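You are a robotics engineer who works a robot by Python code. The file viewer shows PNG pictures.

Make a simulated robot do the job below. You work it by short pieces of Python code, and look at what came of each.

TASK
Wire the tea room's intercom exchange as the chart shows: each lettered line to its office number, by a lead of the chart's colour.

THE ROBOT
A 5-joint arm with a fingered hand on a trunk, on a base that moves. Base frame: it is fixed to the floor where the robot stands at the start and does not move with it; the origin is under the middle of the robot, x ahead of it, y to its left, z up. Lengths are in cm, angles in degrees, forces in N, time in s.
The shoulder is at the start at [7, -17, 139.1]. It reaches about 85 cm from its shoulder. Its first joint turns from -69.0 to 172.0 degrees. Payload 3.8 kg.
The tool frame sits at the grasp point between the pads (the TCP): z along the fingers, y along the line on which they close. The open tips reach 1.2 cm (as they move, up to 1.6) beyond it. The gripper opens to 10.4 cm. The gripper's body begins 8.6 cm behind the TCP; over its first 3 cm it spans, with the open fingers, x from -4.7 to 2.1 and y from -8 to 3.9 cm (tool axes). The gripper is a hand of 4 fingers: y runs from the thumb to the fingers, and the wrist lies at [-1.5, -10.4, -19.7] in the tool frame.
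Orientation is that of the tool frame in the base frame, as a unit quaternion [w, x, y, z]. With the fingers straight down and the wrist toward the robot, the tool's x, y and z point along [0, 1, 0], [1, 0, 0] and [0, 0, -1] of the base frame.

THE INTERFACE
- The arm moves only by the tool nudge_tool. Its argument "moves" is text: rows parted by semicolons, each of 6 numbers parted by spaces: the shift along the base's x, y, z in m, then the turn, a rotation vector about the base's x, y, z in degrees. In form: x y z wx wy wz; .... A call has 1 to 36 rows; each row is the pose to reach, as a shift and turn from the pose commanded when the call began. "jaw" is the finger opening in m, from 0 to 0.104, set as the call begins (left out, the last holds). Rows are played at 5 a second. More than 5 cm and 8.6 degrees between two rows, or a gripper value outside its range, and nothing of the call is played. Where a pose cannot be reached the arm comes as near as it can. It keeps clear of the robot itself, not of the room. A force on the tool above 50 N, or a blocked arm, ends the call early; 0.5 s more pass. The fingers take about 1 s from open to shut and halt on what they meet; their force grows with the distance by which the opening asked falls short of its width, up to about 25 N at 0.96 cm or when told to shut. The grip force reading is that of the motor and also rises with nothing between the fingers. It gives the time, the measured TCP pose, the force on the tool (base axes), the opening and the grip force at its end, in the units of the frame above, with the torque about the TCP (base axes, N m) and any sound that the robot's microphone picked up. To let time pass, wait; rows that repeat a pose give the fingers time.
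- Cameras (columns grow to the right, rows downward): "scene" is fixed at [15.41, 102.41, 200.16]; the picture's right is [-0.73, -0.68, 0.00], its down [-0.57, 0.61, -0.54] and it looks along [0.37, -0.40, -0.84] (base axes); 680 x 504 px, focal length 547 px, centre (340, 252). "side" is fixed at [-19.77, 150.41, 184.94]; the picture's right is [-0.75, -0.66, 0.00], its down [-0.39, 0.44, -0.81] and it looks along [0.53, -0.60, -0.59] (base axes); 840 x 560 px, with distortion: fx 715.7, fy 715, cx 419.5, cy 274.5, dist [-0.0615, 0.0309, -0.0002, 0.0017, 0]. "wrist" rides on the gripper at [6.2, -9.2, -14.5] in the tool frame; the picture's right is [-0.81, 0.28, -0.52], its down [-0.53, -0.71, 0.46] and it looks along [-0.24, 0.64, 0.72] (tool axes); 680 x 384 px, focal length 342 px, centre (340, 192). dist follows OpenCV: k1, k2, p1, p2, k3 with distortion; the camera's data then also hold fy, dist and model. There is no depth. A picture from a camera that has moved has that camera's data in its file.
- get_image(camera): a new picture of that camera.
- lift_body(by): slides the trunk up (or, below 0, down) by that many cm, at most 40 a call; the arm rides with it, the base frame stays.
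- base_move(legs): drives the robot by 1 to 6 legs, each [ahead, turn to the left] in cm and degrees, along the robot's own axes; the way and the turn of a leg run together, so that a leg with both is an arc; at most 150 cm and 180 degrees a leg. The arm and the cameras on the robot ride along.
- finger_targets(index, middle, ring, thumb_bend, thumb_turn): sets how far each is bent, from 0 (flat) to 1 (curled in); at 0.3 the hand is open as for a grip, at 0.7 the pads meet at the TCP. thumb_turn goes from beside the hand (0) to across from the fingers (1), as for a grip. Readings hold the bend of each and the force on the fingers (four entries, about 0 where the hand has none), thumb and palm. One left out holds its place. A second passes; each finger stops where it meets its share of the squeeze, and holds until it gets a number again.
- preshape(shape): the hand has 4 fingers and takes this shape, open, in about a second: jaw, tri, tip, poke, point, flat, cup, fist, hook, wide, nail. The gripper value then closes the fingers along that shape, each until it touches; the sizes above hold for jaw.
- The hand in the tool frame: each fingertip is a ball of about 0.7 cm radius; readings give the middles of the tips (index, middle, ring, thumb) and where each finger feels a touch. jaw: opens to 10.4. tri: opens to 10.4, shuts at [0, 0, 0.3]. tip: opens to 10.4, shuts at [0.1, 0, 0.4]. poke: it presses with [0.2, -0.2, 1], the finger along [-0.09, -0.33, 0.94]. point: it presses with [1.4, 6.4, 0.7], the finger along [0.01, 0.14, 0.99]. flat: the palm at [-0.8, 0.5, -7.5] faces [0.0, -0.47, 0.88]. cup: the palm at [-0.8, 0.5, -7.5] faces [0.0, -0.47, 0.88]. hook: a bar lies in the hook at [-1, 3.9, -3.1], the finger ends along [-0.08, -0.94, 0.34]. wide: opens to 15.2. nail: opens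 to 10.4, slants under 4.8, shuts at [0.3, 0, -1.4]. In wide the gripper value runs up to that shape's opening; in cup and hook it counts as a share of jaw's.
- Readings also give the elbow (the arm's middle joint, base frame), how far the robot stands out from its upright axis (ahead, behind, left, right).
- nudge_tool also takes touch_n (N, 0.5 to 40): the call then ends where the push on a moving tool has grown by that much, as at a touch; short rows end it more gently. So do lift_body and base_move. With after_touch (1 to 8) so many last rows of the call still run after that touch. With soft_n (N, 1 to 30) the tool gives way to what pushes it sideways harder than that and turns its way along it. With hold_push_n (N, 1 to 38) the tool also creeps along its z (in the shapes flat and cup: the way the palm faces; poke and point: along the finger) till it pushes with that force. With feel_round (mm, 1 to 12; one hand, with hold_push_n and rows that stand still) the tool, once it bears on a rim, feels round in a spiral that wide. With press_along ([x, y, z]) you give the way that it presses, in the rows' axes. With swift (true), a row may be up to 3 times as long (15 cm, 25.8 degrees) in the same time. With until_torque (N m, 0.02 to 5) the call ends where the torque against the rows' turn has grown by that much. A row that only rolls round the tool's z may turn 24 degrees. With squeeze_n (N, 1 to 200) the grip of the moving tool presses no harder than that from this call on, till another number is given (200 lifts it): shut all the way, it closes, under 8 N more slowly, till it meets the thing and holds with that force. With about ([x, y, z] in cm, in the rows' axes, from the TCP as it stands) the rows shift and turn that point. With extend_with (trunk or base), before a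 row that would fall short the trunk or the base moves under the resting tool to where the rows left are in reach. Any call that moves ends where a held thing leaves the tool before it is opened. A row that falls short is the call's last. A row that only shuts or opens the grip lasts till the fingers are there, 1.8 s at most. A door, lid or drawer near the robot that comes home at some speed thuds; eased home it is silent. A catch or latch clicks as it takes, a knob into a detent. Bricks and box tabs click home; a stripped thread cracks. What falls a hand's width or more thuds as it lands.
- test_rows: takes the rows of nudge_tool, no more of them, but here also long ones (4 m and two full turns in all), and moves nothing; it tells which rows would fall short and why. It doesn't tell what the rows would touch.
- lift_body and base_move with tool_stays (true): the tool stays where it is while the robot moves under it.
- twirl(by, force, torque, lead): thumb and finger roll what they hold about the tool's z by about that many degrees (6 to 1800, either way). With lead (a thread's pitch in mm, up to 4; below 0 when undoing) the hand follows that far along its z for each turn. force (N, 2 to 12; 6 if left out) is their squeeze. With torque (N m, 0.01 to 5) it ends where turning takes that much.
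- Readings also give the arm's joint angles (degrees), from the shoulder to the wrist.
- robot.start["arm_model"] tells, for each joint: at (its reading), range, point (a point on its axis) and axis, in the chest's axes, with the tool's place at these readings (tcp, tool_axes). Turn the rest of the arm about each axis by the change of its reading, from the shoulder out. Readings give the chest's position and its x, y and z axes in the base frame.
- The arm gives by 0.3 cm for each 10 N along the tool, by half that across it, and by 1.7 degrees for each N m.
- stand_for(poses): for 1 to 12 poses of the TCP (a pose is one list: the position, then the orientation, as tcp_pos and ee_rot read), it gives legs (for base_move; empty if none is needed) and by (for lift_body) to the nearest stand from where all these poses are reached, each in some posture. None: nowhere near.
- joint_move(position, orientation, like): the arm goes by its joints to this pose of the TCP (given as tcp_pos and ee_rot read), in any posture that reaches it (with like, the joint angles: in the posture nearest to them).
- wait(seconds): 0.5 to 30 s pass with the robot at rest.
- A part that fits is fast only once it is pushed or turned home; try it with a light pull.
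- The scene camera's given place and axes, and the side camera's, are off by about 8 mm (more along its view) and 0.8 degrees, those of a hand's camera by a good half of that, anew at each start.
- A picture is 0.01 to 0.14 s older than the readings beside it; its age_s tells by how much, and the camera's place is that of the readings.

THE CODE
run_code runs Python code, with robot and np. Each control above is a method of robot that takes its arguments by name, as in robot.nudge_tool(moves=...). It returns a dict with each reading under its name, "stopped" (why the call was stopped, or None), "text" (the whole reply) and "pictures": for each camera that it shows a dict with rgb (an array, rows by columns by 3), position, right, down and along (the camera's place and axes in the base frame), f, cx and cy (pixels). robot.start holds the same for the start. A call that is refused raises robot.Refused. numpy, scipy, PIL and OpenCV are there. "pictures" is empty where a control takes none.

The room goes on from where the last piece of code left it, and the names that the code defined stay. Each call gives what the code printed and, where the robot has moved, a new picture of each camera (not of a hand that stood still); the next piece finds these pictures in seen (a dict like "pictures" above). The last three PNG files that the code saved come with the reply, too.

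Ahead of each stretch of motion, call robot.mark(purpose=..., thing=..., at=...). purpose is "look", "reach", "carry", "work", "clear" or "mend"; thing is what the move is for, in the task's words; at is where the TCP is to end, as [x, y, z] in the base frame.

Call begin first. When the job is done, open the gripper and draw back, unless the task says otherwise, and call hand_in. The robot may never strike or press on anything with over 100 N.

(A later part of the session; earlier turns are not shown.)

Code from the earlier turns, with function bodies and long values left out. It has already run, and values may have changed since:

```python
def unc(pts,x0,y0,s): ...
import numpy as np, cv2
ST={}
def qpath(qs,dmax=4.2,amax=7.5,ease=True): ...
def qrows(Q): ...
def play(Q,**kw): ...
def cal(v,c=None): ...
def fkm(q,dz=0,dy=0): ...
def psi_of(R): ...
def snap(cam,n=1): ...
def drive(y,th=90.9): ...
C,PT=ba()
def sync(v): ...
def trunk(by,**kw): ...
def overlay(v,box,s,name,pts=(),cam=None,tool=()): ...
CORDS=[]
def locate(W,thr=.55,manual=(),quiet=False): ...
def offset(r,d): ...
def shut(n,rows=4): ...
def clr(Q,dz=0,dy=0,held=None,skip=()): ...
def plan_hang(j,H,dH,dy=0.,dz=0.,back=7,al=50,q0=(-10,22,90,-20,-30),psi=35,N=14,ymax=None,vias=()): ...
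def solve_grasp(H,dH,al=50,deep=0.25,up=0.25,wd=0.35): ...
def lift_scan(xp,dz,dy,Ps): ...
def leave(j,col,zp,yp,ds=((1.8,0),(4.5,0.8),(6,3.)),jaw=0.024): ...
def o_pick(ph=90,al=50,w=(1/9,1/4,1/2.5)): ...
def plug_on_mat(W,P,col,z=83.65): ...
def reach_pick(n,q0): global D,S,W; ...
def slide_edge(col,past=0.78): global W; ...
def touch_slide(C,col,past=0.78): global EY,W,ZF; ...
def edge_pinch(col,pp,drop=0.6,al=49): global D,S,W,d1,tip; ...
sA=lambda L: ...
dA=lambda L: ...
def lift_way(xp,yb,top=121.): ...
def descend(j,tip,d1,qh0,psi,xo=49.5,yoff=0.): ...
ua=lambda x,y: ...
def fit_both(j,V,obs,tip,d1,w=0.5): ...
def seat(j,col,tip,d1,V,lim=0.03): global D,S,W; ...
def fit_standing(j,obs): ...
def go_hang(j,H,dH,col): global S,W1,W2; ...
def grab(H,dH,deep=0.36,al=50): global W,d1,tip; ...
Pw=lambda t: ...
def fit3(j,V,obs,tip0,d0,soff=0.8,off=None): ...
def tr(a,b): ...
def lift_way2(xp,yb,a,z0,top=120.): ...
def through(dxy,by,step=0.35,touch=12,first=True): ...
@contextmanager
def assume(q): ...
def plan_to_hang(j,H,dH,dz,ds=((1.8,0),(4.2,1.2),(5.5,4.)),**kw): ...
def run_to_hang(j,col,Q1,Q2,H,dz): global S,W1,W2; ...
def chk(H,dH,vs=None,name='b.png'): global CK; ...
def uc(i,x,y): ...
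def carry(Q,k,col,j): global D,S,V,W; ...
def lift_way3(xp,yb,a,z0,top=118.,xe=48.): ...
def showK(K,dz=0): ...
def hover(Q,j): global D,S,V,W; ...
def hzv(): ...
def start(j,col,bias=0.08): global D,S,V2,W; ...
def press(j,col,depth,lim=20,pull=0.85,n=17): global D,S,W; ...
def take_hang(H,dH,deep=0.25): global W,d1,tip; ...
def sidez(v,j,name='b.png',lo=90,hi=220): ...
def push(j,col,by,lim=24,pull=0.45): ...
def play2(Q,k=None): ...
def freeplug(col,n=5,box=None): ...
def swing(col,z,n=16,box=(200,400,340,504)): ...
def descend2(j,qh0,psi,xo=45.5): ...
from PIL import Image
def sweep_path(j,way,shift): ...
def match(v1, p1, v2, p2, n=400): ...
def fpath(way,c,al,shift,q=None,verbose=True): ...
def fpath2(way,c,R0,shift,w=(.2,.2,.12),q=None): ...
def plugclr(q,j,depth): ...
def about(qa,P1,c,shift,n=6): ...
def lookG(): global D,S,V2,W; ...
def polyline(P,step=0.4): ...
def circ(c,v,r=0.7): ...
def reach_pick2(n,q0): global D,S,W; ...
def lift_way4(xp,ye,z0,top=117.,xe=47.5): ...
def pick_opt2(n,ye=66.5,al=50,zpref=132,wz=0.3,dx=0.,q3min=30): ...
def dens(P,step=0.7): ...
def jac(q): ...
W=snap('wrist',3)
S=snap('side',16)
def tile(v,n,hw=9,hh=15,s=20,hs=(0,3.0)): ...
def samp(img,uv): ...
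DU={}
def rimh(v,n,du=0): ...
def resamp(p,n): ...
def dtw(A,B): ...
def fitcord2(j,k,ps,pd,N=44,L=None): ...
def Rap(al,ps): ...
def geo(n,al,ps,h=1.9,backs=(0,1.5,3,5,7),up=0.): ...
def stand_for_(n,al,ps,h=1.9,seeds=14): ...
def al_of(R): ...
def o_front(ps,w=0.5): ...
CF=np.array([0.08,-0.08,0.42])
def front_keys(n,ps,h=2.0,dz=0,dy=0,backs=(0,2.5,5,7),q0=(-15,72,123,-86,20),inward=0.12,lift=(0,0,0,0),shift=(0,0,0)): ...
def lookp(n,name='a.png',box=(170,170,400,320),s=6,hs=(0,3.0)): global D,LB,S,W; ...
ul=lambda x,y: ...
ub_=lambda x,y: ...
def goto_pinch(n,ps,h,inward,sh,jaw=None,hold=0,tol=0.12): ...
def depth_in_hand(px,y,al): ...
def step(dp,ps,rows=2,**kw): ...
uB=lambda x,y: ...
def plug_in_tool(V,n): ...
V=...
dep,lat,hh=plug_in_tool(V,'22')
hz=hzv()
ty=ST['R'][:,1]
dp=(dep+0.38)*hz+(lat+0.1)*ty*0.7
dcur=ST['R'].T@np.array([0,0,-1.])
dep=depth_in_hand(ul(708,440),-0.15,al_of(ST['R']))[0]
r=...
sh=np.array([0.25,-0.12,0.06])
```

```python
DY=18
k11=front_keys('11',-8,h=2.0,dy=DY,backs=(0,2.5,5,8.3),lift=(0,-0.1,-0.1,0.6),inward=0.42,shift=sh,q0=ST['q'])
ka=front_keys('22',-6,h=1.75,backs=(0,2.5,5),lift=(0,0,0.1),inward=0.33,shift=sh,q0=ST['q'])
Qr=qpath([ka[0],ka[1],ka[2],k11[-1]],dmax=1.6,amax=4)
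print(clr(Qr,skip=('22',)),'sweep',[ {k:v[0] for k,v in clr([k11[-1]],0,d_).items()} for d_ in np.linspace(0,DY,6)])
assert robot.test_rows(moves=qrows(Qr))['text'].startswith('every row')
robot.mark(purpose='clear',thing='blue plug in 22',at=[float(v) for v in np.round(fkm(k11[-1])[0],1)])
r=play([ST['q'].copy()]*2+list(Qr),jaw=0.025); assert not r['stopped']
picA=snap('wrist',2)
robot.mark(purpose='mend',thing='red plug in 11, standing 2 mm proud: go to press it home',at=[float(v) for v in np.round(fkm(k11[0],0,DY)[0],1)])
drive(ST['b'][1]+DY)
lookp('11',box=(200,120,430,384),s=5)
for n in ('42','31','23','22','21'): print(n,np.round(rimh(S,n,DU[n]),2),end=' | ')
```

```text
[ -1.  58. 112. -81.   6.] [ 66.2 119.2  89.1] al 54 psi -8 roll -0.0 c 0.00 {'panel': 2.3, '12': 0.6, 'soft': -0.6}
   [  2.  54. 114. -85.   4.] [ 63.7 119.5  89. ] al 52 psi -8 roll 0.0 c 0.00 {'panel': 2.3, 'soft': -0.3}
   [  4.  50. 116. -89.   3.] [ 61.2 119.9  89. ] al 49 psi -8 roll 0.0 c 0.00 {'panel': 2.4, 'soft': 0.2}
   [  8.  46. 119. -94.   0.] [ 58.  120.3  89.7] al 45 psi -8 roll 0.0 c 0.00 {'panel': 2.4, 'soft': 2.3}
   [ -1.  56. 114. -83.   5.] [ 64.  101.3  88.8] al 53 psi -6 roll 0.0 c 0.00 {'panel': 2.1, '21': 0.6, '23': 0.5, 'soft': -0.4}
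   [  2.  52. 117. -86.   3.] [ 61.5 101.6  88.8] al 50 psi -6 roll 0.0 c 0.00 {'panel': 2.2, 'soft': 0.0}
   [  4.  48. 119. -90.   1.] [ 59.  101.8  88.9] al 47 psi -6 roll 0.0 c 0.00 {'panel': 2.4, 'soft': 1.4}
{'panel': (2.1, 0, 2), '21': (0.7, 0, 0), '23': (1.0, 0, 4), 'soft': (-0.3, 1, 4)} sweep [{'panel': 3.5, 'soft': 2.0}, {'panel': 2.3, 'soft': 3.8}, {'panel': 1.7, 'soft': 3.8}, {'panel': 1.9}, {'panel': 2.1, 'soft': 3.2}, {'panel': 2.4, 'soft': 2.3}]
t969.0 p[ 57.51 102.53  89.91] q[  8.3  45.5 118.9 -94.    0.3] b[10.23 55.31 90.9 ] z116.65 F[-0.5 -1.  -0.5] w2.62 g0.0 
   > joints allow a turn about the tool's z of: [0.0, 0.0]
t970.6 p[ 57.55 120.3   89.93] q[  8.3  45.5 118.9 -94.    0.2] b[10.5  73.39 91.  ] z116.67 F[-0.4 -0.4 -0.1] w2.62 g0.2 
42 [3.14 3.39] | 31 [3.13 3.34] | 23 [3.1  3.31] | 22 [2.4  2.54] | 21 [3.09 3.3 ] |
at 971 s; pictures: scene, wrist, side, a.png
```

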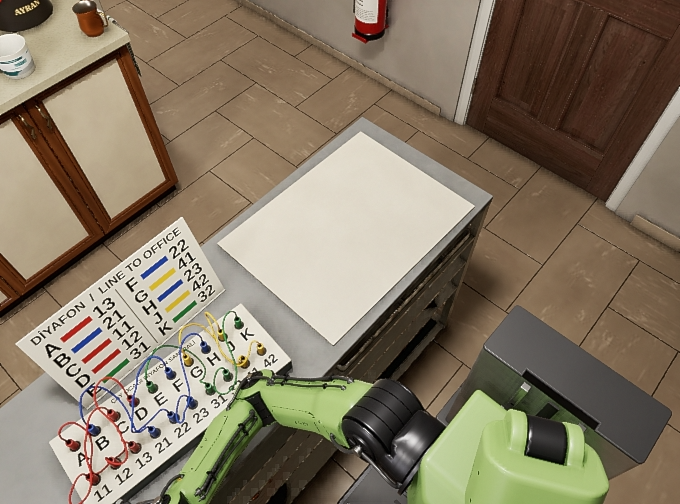

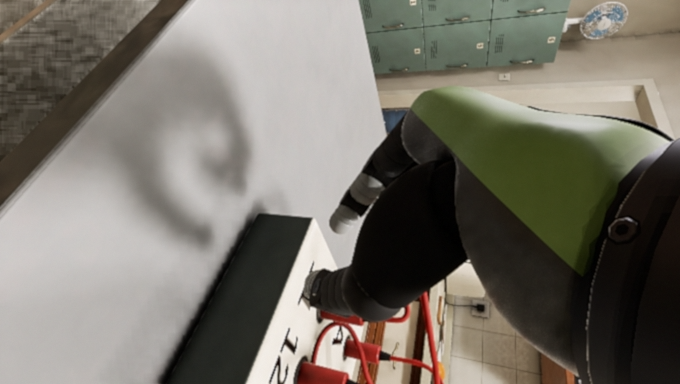

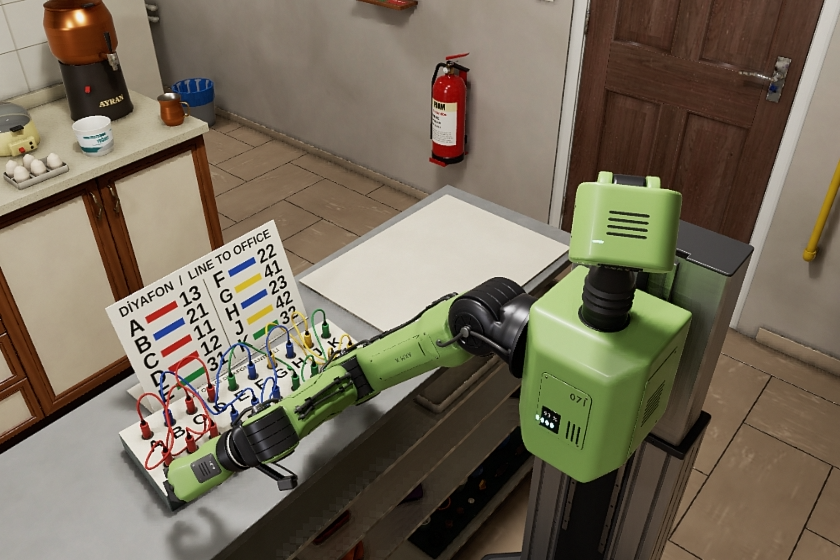

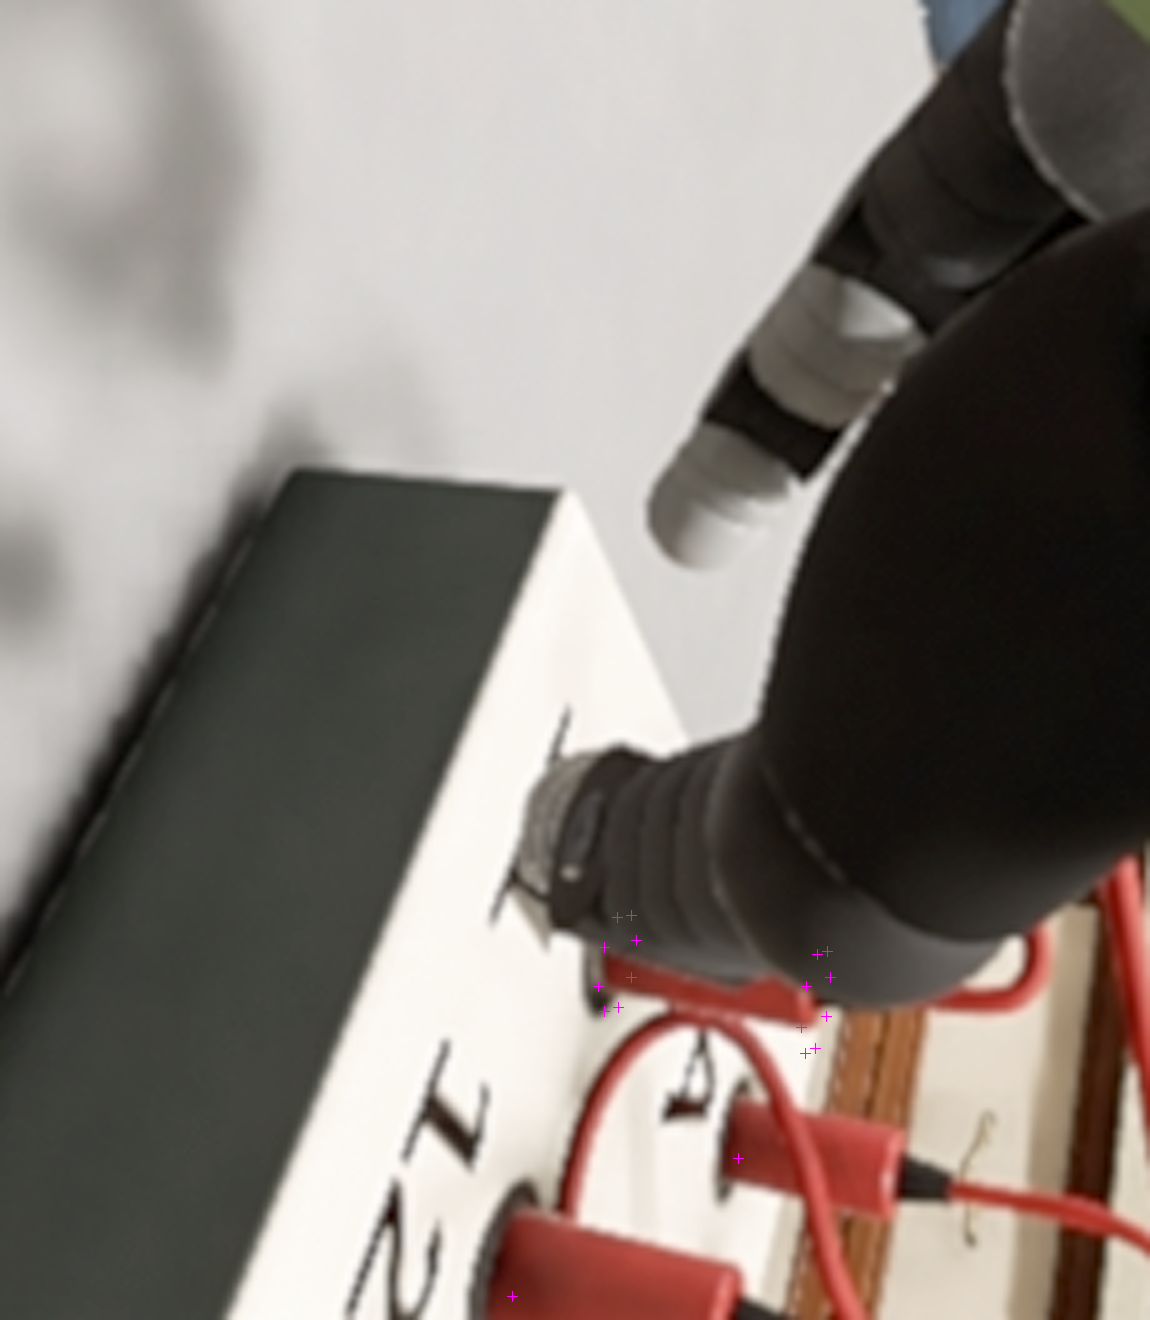

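```python
V=locate(W,manual=[('A',ul(733,1141)),('12',ul(503,1275))])
c0=np.array(CORDS[0]); rel=c0-PT['11']; m=np.linalg.norm(rel[:,:2],axis=1)<5; print(np.round(rel[m],1).tolist())
Image.fromarray((255*(overlay(V,(280,280,400,384),9,None,pts=c0)/255.)**0.75).astype('uint8')).save('a.png')
Image.fromarray((255*(overlay(S,(130,410,230,490),11,None,pts=c0)/255.)**0.75).astype('uint8')).save('b.png')
```

```text
shift [ 0.2  -0.17  0.1  -0.05 -0.03 -0.11] res [-0.2  0.4  0.3 -0.1]
[[3.8, -3.0, 3.1], [3.6, -2.8, 2.8], [3.4, -2.5, 2.7], [3.1, -2.2, 2.7], [2.7, -1.9, 2.9], [2.2, -1.7, 3.0], [1.9, -1.4, 2.9], [1.5, -1.2, 2.7], [1.3, -1.1, 2.2], [1.0, -1.1, 1.8], [0.9, -1.1, 1.3], [0.8, -1.3, 0.8], [0.8, -1.6, 0.4], [1.0, -1.9, -0.0], [1.2, -2.3, -0.3], [1.4, -2.8, -0.5], [1.5, -3.3, -0.6], [1.5, -3.8, -0.5], [1.3, -4.2, -0.2], [1.1, -4.7, 0.1]]
at 971 s; pictures: a.png, b.png
```

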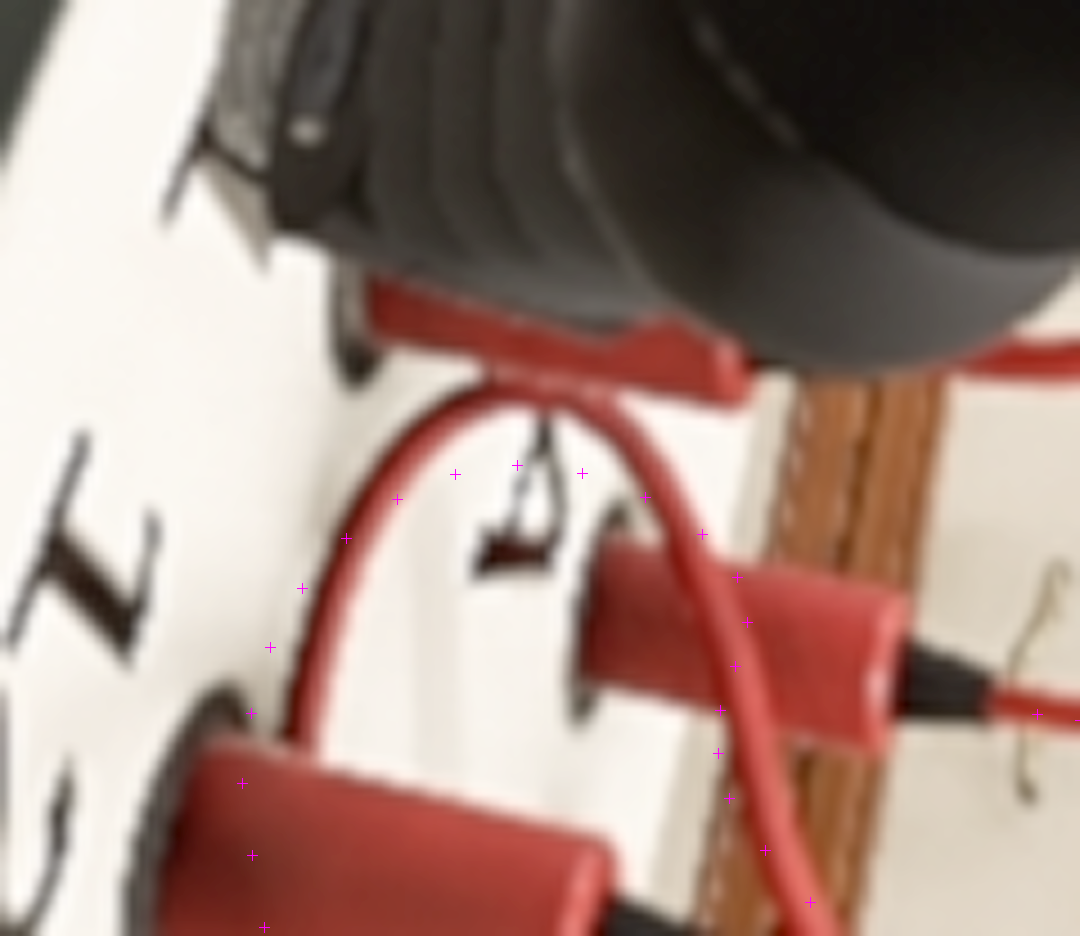

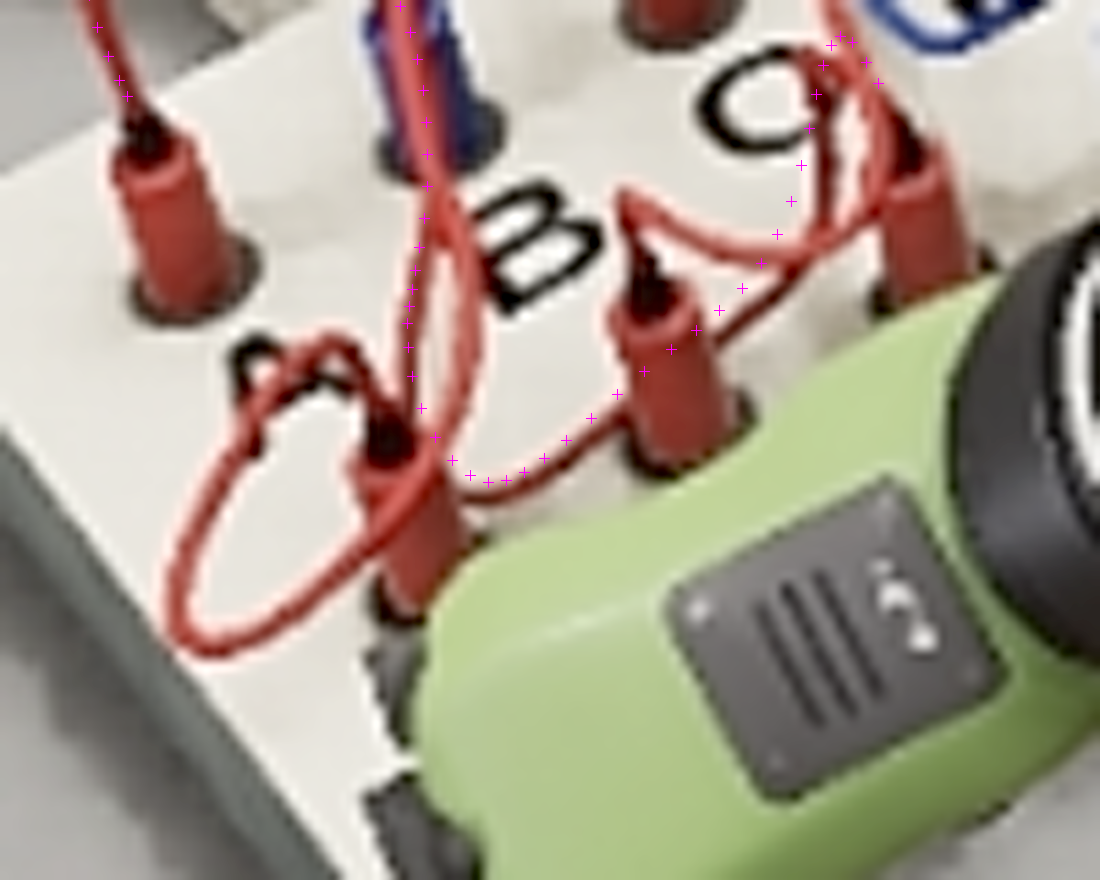

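```python
pw=unc([(302,740),(312,640),(340,540),(385,465),(440,415),(500,392),(560,390),(610,412),(655,465),(695,545),(730,640),(760,750),(800,880)],280,280,9)
ps_=unc([(720,340),(620,415),(570,458),(520,490),(480,500),(445,488),(420,450),(410,400),(410,340),(420,270),(432,200)],130,410,11)
m=match(cal(V),pw,cal(S),ps_); m[:,:3]-=PT['11']; print(np.round(m,1))
```

```text
[[  0.5  -3.5   0.3   0.   94. ]
 [  0.5  -2.8   0.1   0.  124. ]
 [  3.1  -1.6  -0.9   0.  232. ]
 [  1.5  -1.2  -0.    0.  204. ]
 [  0.2  -1.1   0.8   0.3 186. ]
 [ -0.3  -0.9   1.4   0.2 186. ]
 [  0.3  -0.7   1.7   0.  214. ]
 [  0.6  -0.7   2.    0.  234. ]
 [ -2.2  -1.6   3.2   0.  128. ]
 [ -2.6  -2.1   3.7   0.  100. ]
 [ -2.9  -2.7   4.2   0.   70. ]
 [ -3.2  -3.3   4.6   0.   38. ]
 [ -3.6  -4.    5.    0.    2. ]]
at 971 s; pictures: none, as the robot has not moved
```

```python
sync(W); sh=np.array([0.22,-0.15,0.08])
for ps in (-16,-22):
    print(ps); k11=front_keys('11',ps,h=2.35,backs=(0,2.5,5),lift=(0,0,0),inward=0.36,shift=sh,q0=ST['q'])
    Q=qpath([ST['q'],k11[2],k11[1],k11[0]],dmax=1.2,amax=4)
    print(clr(Q,skip=('11',)),robot.test_rows(moves=qrows(Q))['text'][:160].split('\n')[0])
```

```text
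-16
   [  6.  53. 109. -88.   6.] [ 65.8 119.1  89.4] al 50 psi -16 roll -0.0 c 0.00 {'panel': 2.8, '12': 1.0, 'soft': -1.0}
   [  9.  50. 110. -92.   5.] [ 63.4 119.8  89.4] al 47 psi -16 roll 0.0 c 0.00 {'panel': 2.9, 'soft': 0.2}
   [ 12.  47. 112. -94.   4.] [ 61.  120.5  89.4] al 43 psi -16 roll 0.0 c 0.00 {'panel': 3.0, 'soft': 0.0}
{'panel': (2.6, 0, 19), '12': (1.0, 8, 1), 'soft': (-1.0, 8, 3)} every row is in reach
-22
   [ 10.  51. 106. -93.   8.] [ 65.8 119.1  89.4] al 46 psi -22 roll -0.0 c 0.00 {'panel': 2.9, '12': 1.0, 'soft': -0.8}
   [ 13.  48. 107. -95.   7.] [ 63.5 120.   89.4] al 43 psi -22 roll 0.0 c 0.00 {'panel': 3.0, 'soft': 0.2}
   [ 16.  45. 108. -98.   7.] [ 61.2 121.   89.4] al 39 psi -22 roll 0.0 c 0.00 {'panel': 3.2, 'soft': -0.1}
{'panel': (2.6, 0, 19), '12': (1.0, 8, 1), 'soft': (-0.9, 7, 3)} every row is in reach
at 971 s; pictures: scene, wrist, side
```

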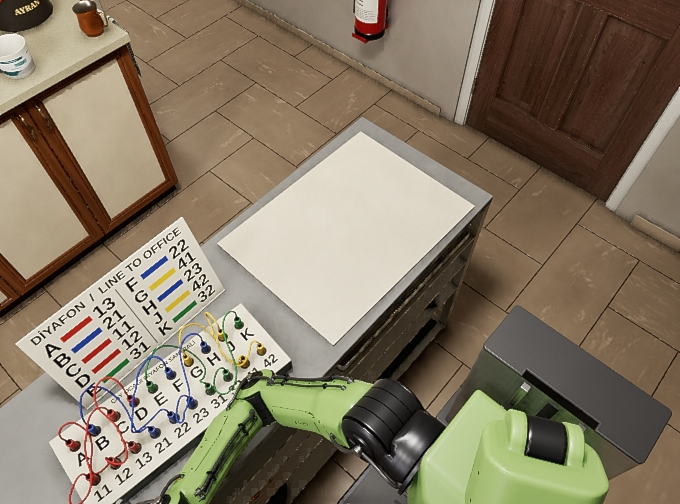

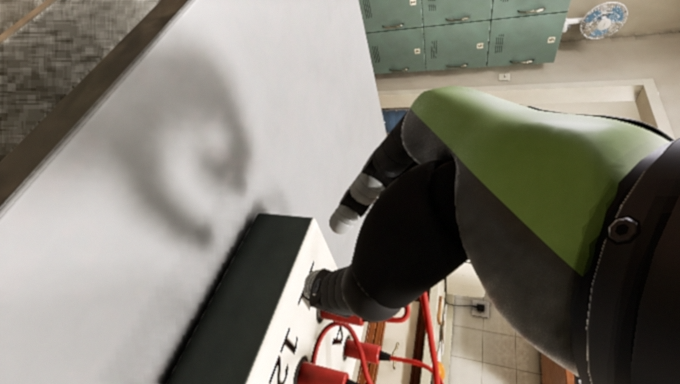

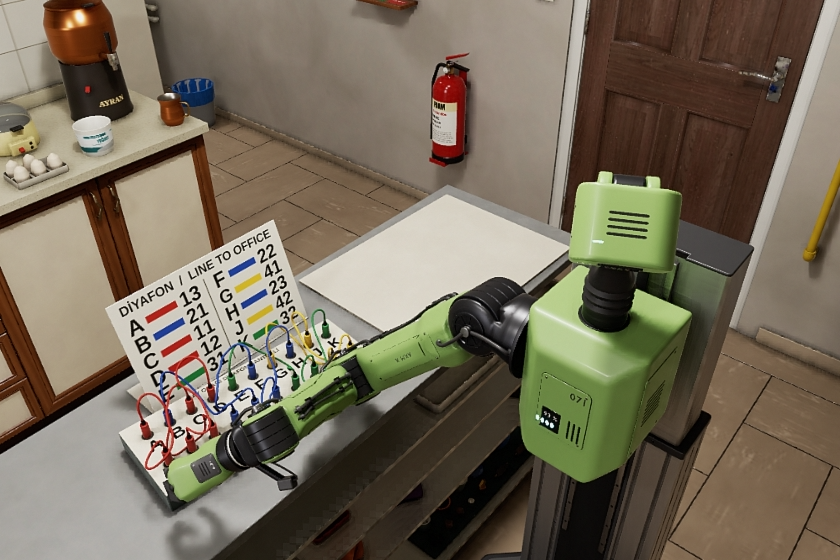

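```python
k11=front_keys('11',-18,h=2.3,backs=(0,2.5,5),lift=(0,-0.1,-0.1),inward=0.38,shift=sh,q0=ST['q'])
Q=qpath([ST['q'],k11[2],k11[1],k11[0]],dmax=1.2,amax=4)
r=play(Q,touch_n=4)
print('pinch rel',ST['p']+ST['R']@CF+sh-PT['11'],al_of(ST['R']),psi_of(ST['R']))
lookp('11',box=(220,150,420,384),s=6,hs=())
```

```text
[  8.  53. 108. -90.   7.] [ 65.9 119.1  89.4] al 48 psi -18 roll -0.0 c 0.00 {'panel': 2.8, '12': 1.0, 'soft': -1.1}
   [ 10.  49. 109. -93.   6.] [ 63.5 119.9  89.3] al 45 psi -18 roll 0.0 c 0.00 {'panel': 2.8, 'soft': 0.3}
   [ 13.  46. 111. -95.   5.] [ 61.1 120.7  89.3] al 42 psi -18 roll 0.0 c 0.00 {'panel': 2.9, 'soft': -0.1}
t974.5 p[ 65.53 119.42  89.76] q[  7.8  52.7 107.7 -90.2   6.6] b[10.5  73.38 91.  ] z116.63 F[-0.3  0.3  0. ] w2.59 g0.0 
   > joints allow a turn about the tool's z of: [0.0, 0.0]
pinch rel [0.25 0.02 2.36] 48.31656300399751 -18.158389083528597
at 975 s; pictures: scene, wrist, side, a.png
```

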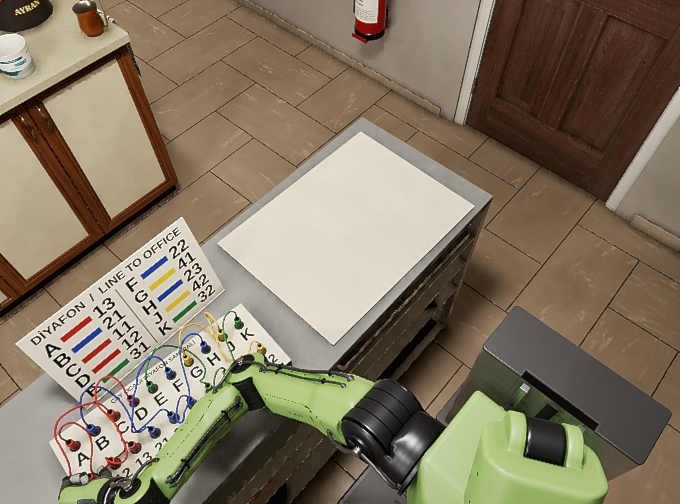

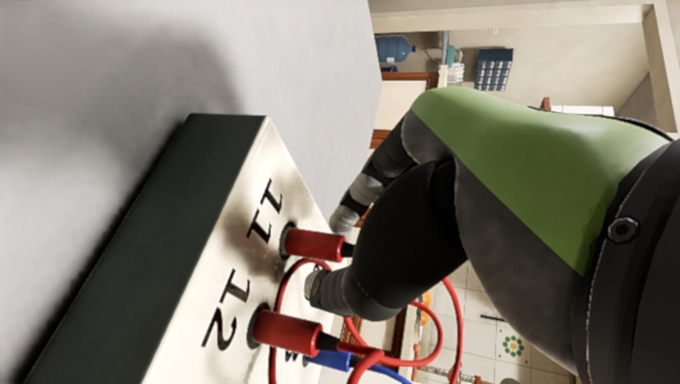

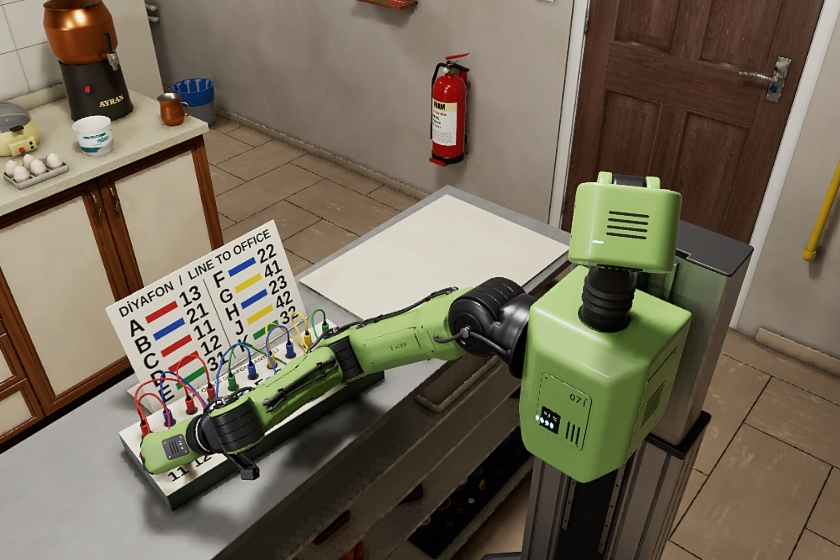

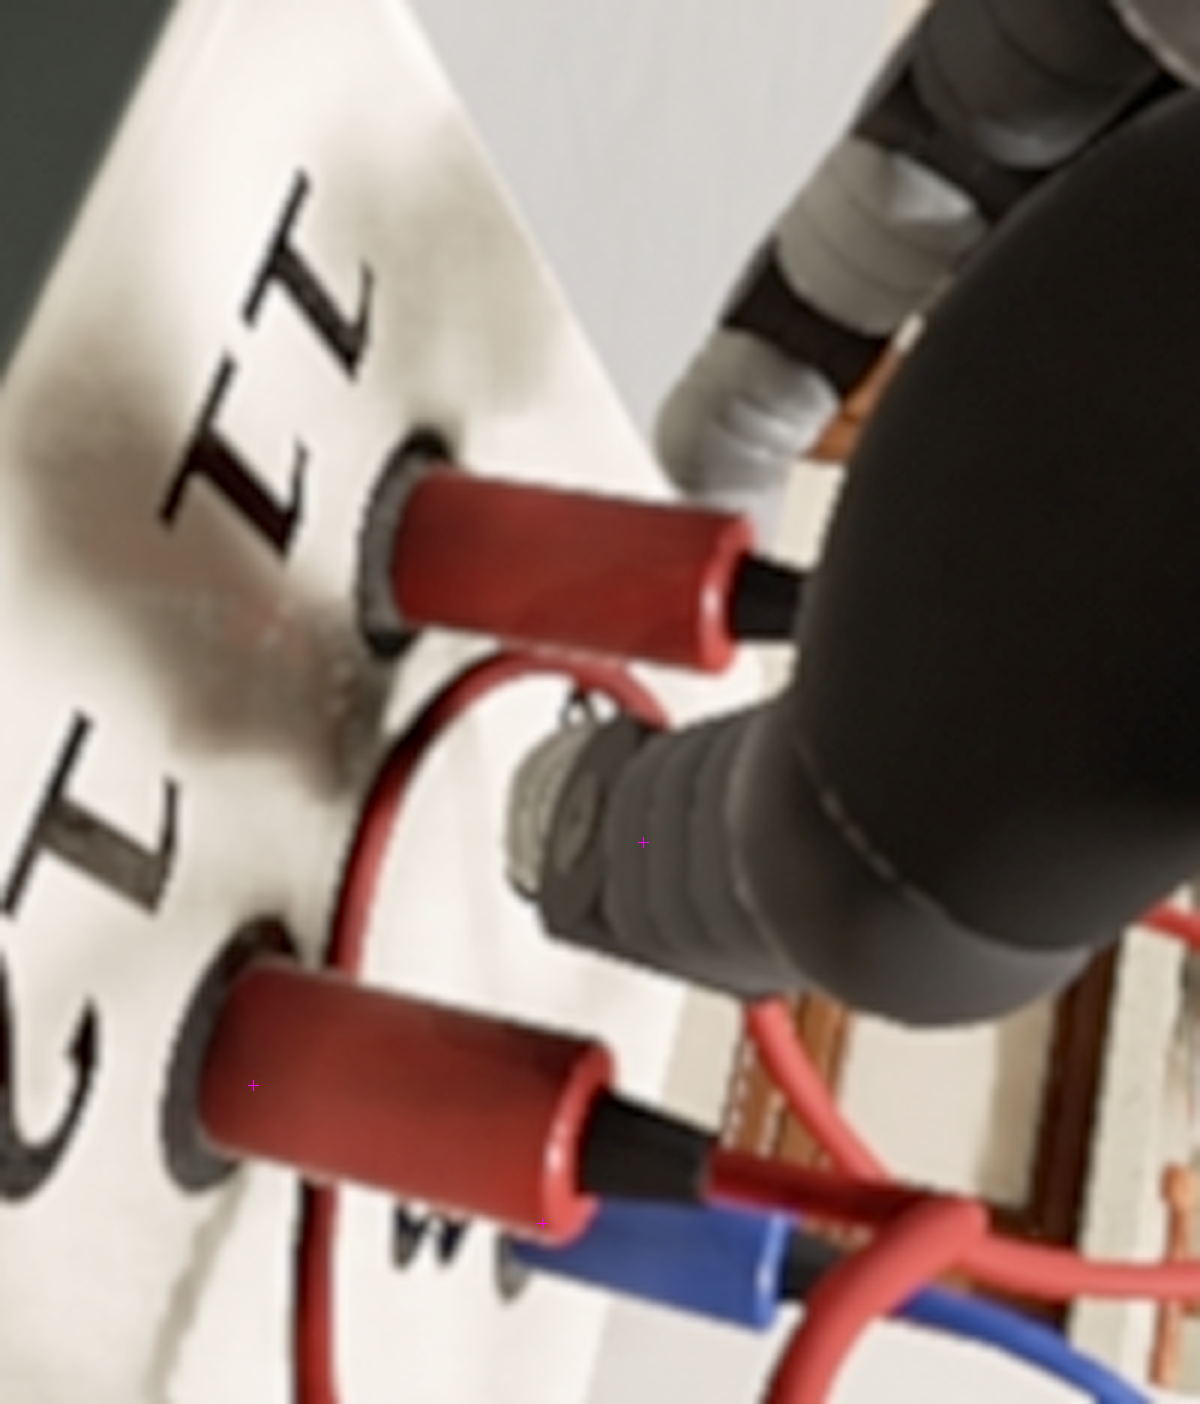

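```python
V=locate(W,manual=[('11',ul(410,543)),('12',ul(232,1056))])
dep,lat,hh=plug_in_tool(V,'11')
print(dep,lat,hh)
import inspect
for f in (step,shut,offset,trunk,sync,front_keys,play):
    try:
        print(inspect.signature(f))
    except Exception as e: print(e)
```

```text

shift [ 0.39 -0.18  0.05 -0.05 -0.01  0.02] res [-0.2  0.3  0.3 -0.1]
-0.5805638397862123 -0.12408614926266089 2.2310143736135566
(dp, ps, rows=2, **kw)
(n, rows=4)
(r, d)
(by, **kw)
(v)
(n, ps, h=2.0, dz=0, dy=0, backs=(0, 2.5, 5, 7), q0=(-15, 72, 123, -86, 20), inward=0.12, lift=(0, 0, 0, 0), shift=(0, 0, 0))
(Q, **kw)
at 975 s; pictures: none, as the robot has not moved
```

```python
sync(W)
robot.mark(purpose='mend',thing='red plug in jack 11',at=[65.5,119.3,89.6])
if abs(dep+0.38)>0.1:
    r=step((dep+0.38)*hzv()+(lat+0.1)*ST['R'][:,1]*0.7,-18)
r=shut(17,5); dcur=ST['R'].T@[0,0,-1.]
print(offset(r,dcur))
```

```text
t975.5 p[ 65.42 119.4   89.71] q[  8.1  52.5 107.9 -90.5   6.3] b[10.5  73.38 91.  ] z116.63 F[-1.1  0.7  0.2] w2.59 g0.0 
   > joints allow a turn about the tool's z of: [0.0, 0.0]
error [-0.05  0.06  0.05]
t977.5 p[ 65.43 119.45  89.75] q[  8.1  52.5 107.9 -90.4   6.4] b[10.5  73.38 91.  ] z116.63 F[0.3 2.  1.4] w0.58 g17.2 
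   > mean force: [0.29, 1.26, 0.36]
   > touch: [[0.09, 0.61, 0.53], -, -, [-0.01, -0.86, 0.25]]
   > joints allow a turn about the tool's z of: [0.0, 0.0]
0.026819459801010834
at 978 s; pictures: scene, wrist, side
```

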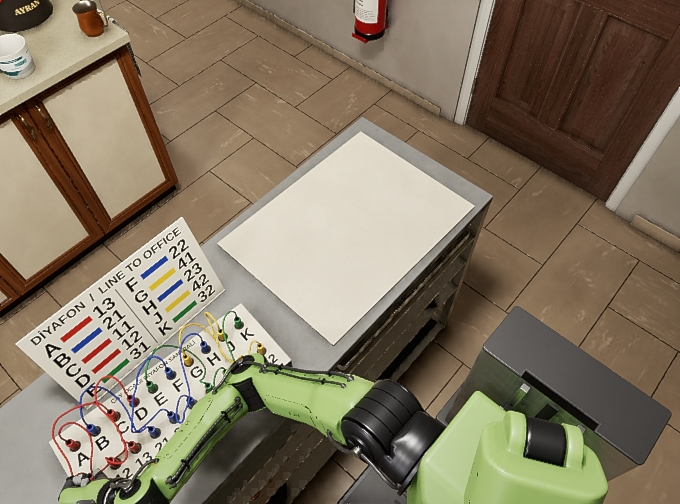

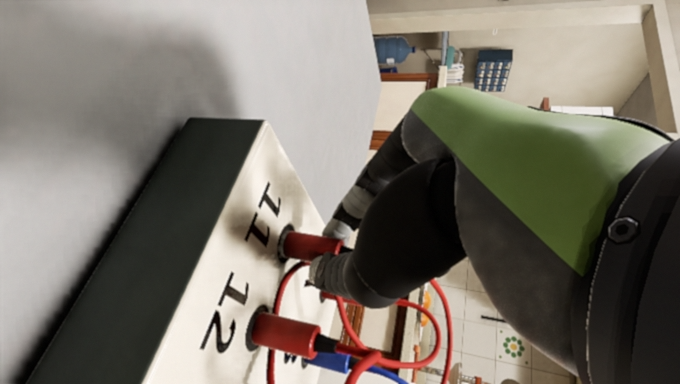

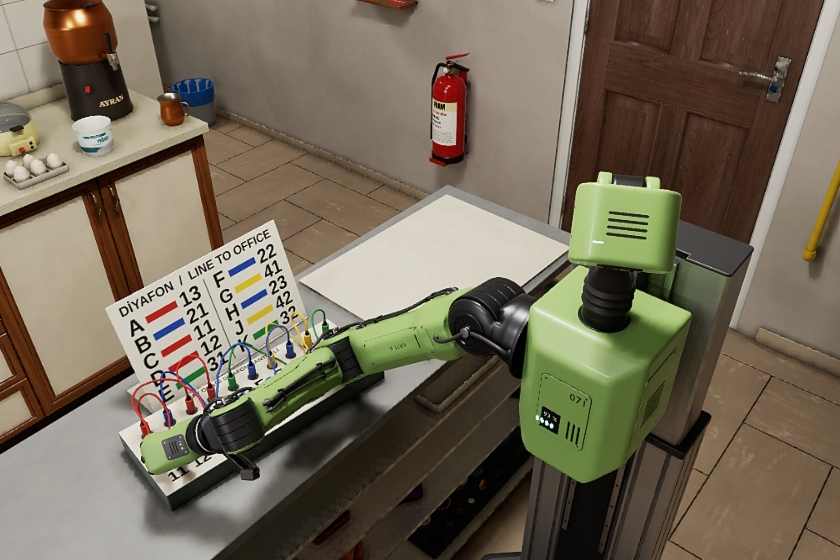

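```python
lookp('11',box=(220,150,420,384),s=6)
print(r['text'][:1500])
```

```text
time: 977.5
tcp_pos: [65.43, 119.45, 89.75]
ee_rot: [0.403, 0.142, 0.902, -0.064]
contact_force: [0.3, 2.0, 1.4]
mean force: [0.29, 1.26, 0.36]
moment: [0.07, -0.03, 0.03]
gripper_width: 0.58
grip_force: 17.2
shape: tip
bend: [0.65, 1.0, 1.0, 0.66, 1.0]
finger forces: [17.9, 0.0, 0.0, 0.1, 15.8, 0.0]
fingertips: [[0.05, 1.02, 0.53], [-0.77, -0.23, -5.66], [-2.52, -0.54, -6.37], [0.03, -1.29, 0.22]]
touch: [[0.09, 0.61, 0.53], -, -, [-0.01, -0.86, 0.25]]
joint angles: [8.1, 52.5, 0.0, 107.9, 0.0, -90.4, 6.4]
elbow: [54.15, 86.68, 96.39]
joints allow a turn about the tool's z of: [0.0, 0.0]
trunk travel left (down, up): [-61.9, 32.1]
robot x, y, heading: [10.5, 73.38, 91.0]
stands out: [51.6, 27.2, 30.9, 57.4]
chest position: [10.54, 73.33, 116.63]
chest axes: [[-0.0118, 0.9999, -0.0003], [-0.9999, -0.0118, 0.0002], [0.0002, 0.0003, 1.0]]
at 978 s; pictures: a.png
```

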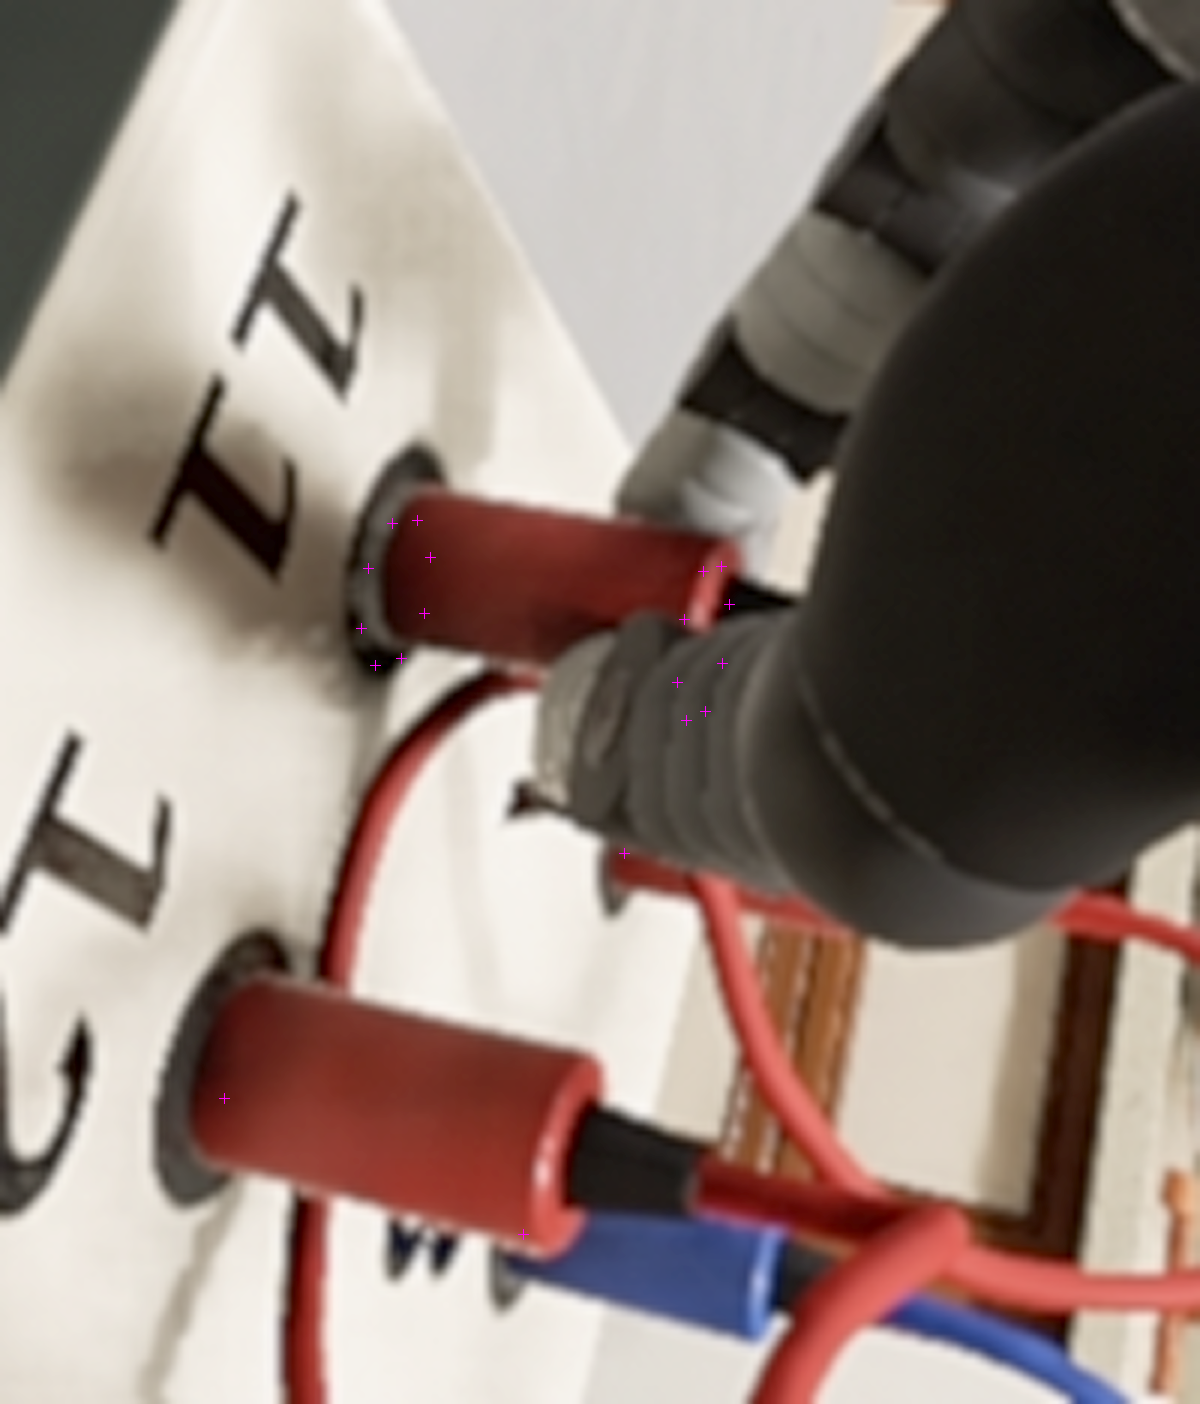

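```python
robot.mark(purpose='mend',thing='red plug in jack 11',at=[65.4,119.45,89.4])
r=trunk(-1.4,touch_n=16)
print(offset(r,dcur))
lookp('11',box=(220,150,420,384),s=6,hs=(0,))
```

```text
t979.2 p[ 65.3  119.58  89.23] q[  8.4  53.  108.6 -90.6   6.4] b[10.5  73.38 91.  ] z115.42 F[-1.2 -0.1  4.8] w0.54 g17.3 STOP: the force on the tool changed by as much as was asked; the commanded pose is now the measured one
   > touch: [[0.05, 0.61, 0.5], -, -, [-0.31, -0.82, 0.28]]
   > stopped: the force on the tool changed by as much as was asked; the commanded pose is now the measured one
0.039616240727739095
at 979 s; pictures: scene, wrist, side, a.png
```

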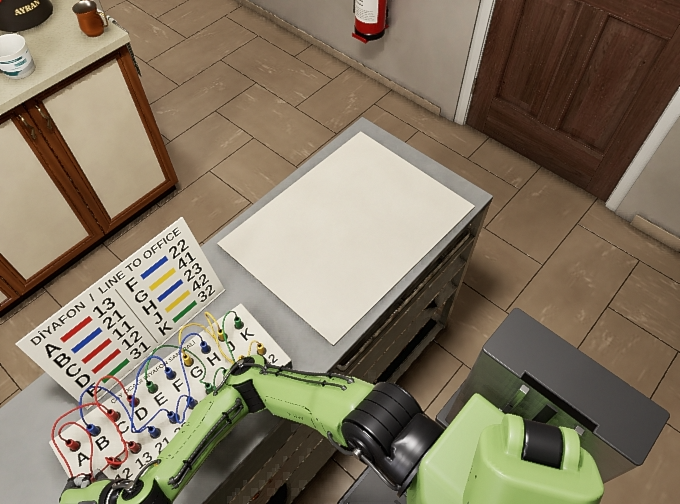

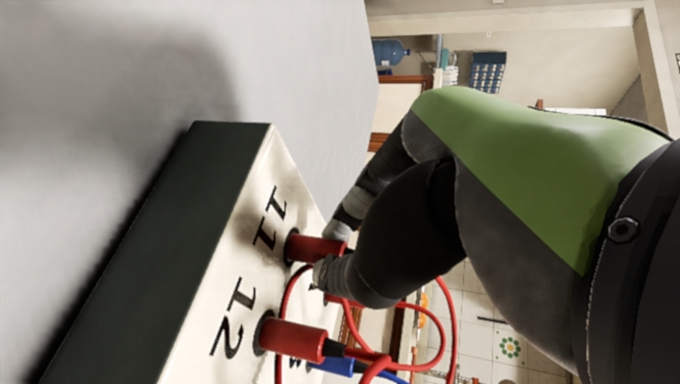

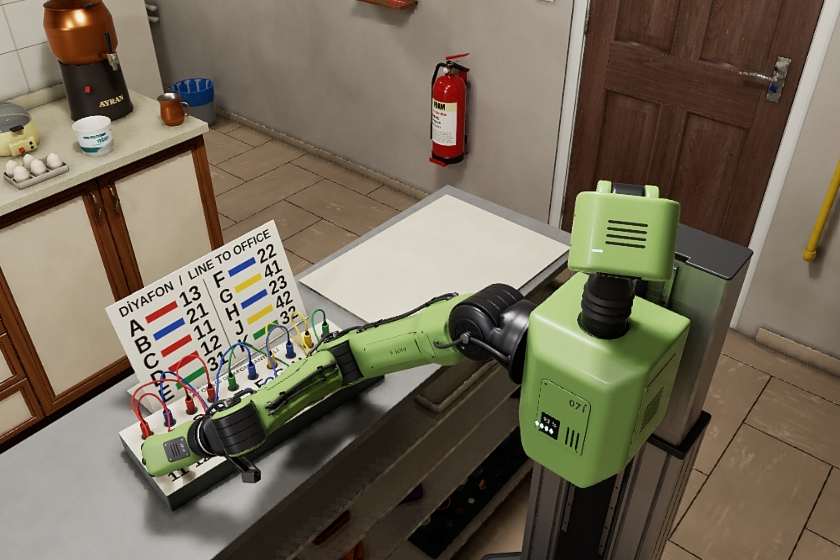

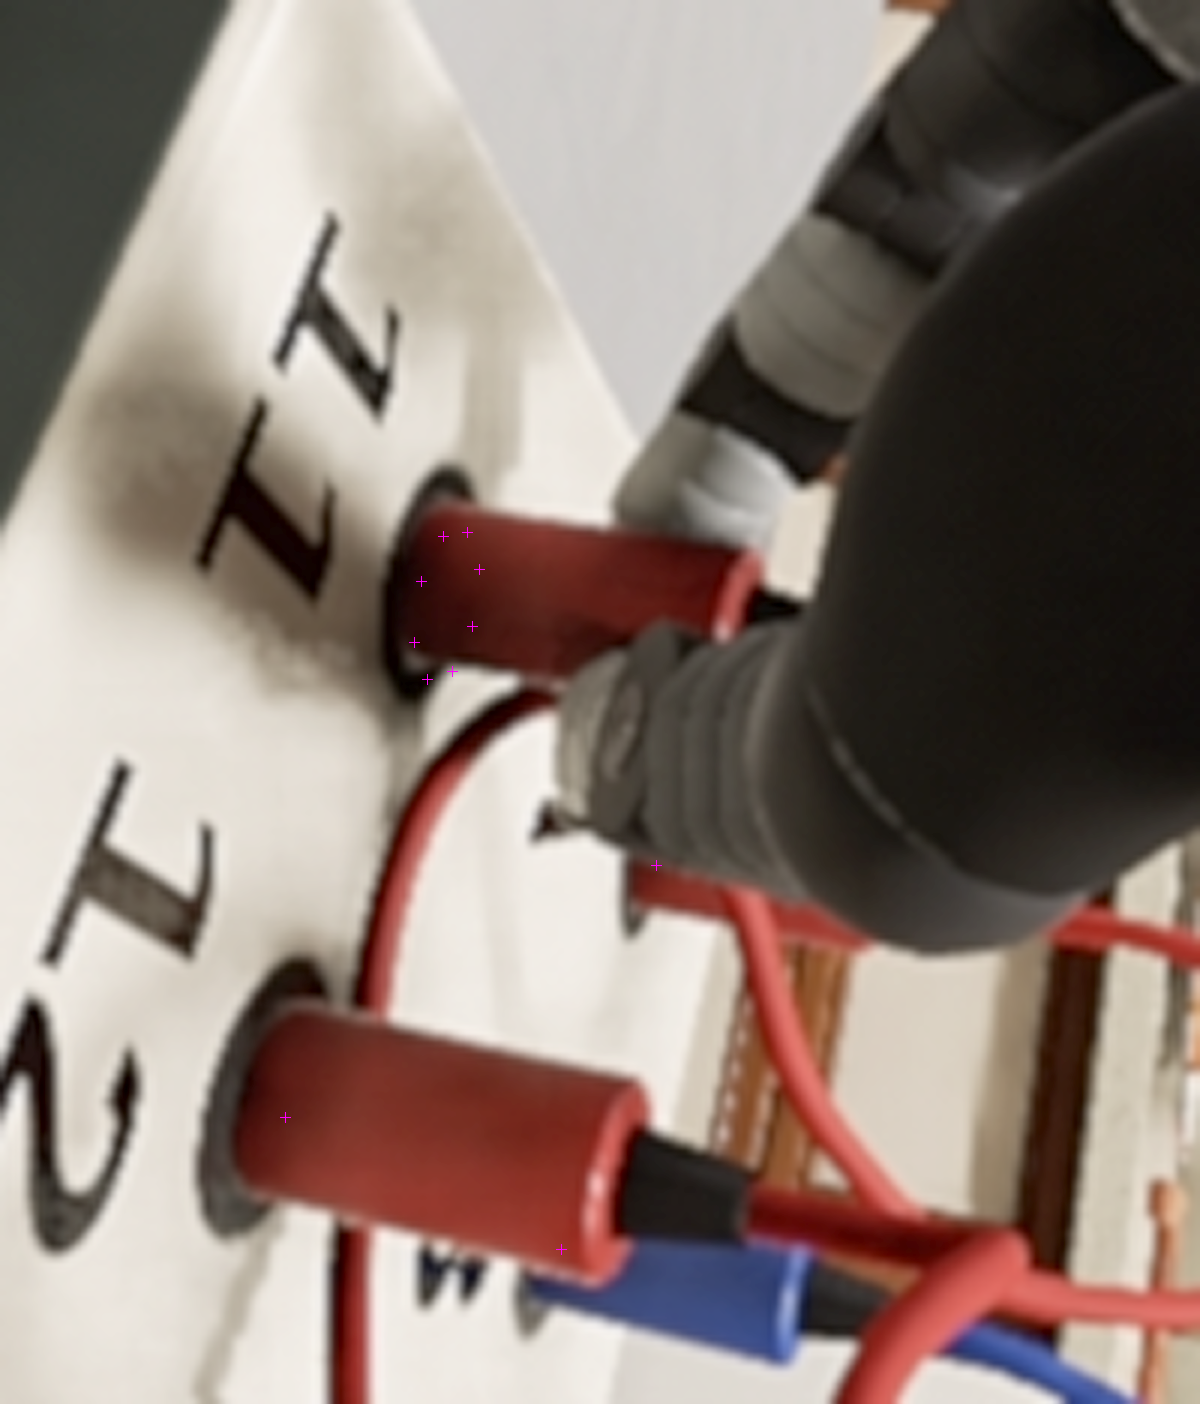

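```python
from PIL import Image, ImageDraw
Wn=snap('wrist',10)
im=Image.fromarray(np.clip(Wn['rgb'],0,255).astype(np.uint8))
a=im.crop((270,215,360,285)).resize((90*12,70*12),Image.BICUBIC)
b=im.crop((245,300,345,370)).resize((100*12,70*12),Image.BICUBIC)
def gam(x,g=0.6):
    return Image.fromarray((255*(np.asarray(x)/255.)**g).astype(np.uint8))
out=Image.new('RGB',(1200,1680))
out.paste(gam(a),(0,0)); out.paste(gam(b),(0,840))
out.save('a.png')
```

```text
at 979 s; pictures: a.png
```

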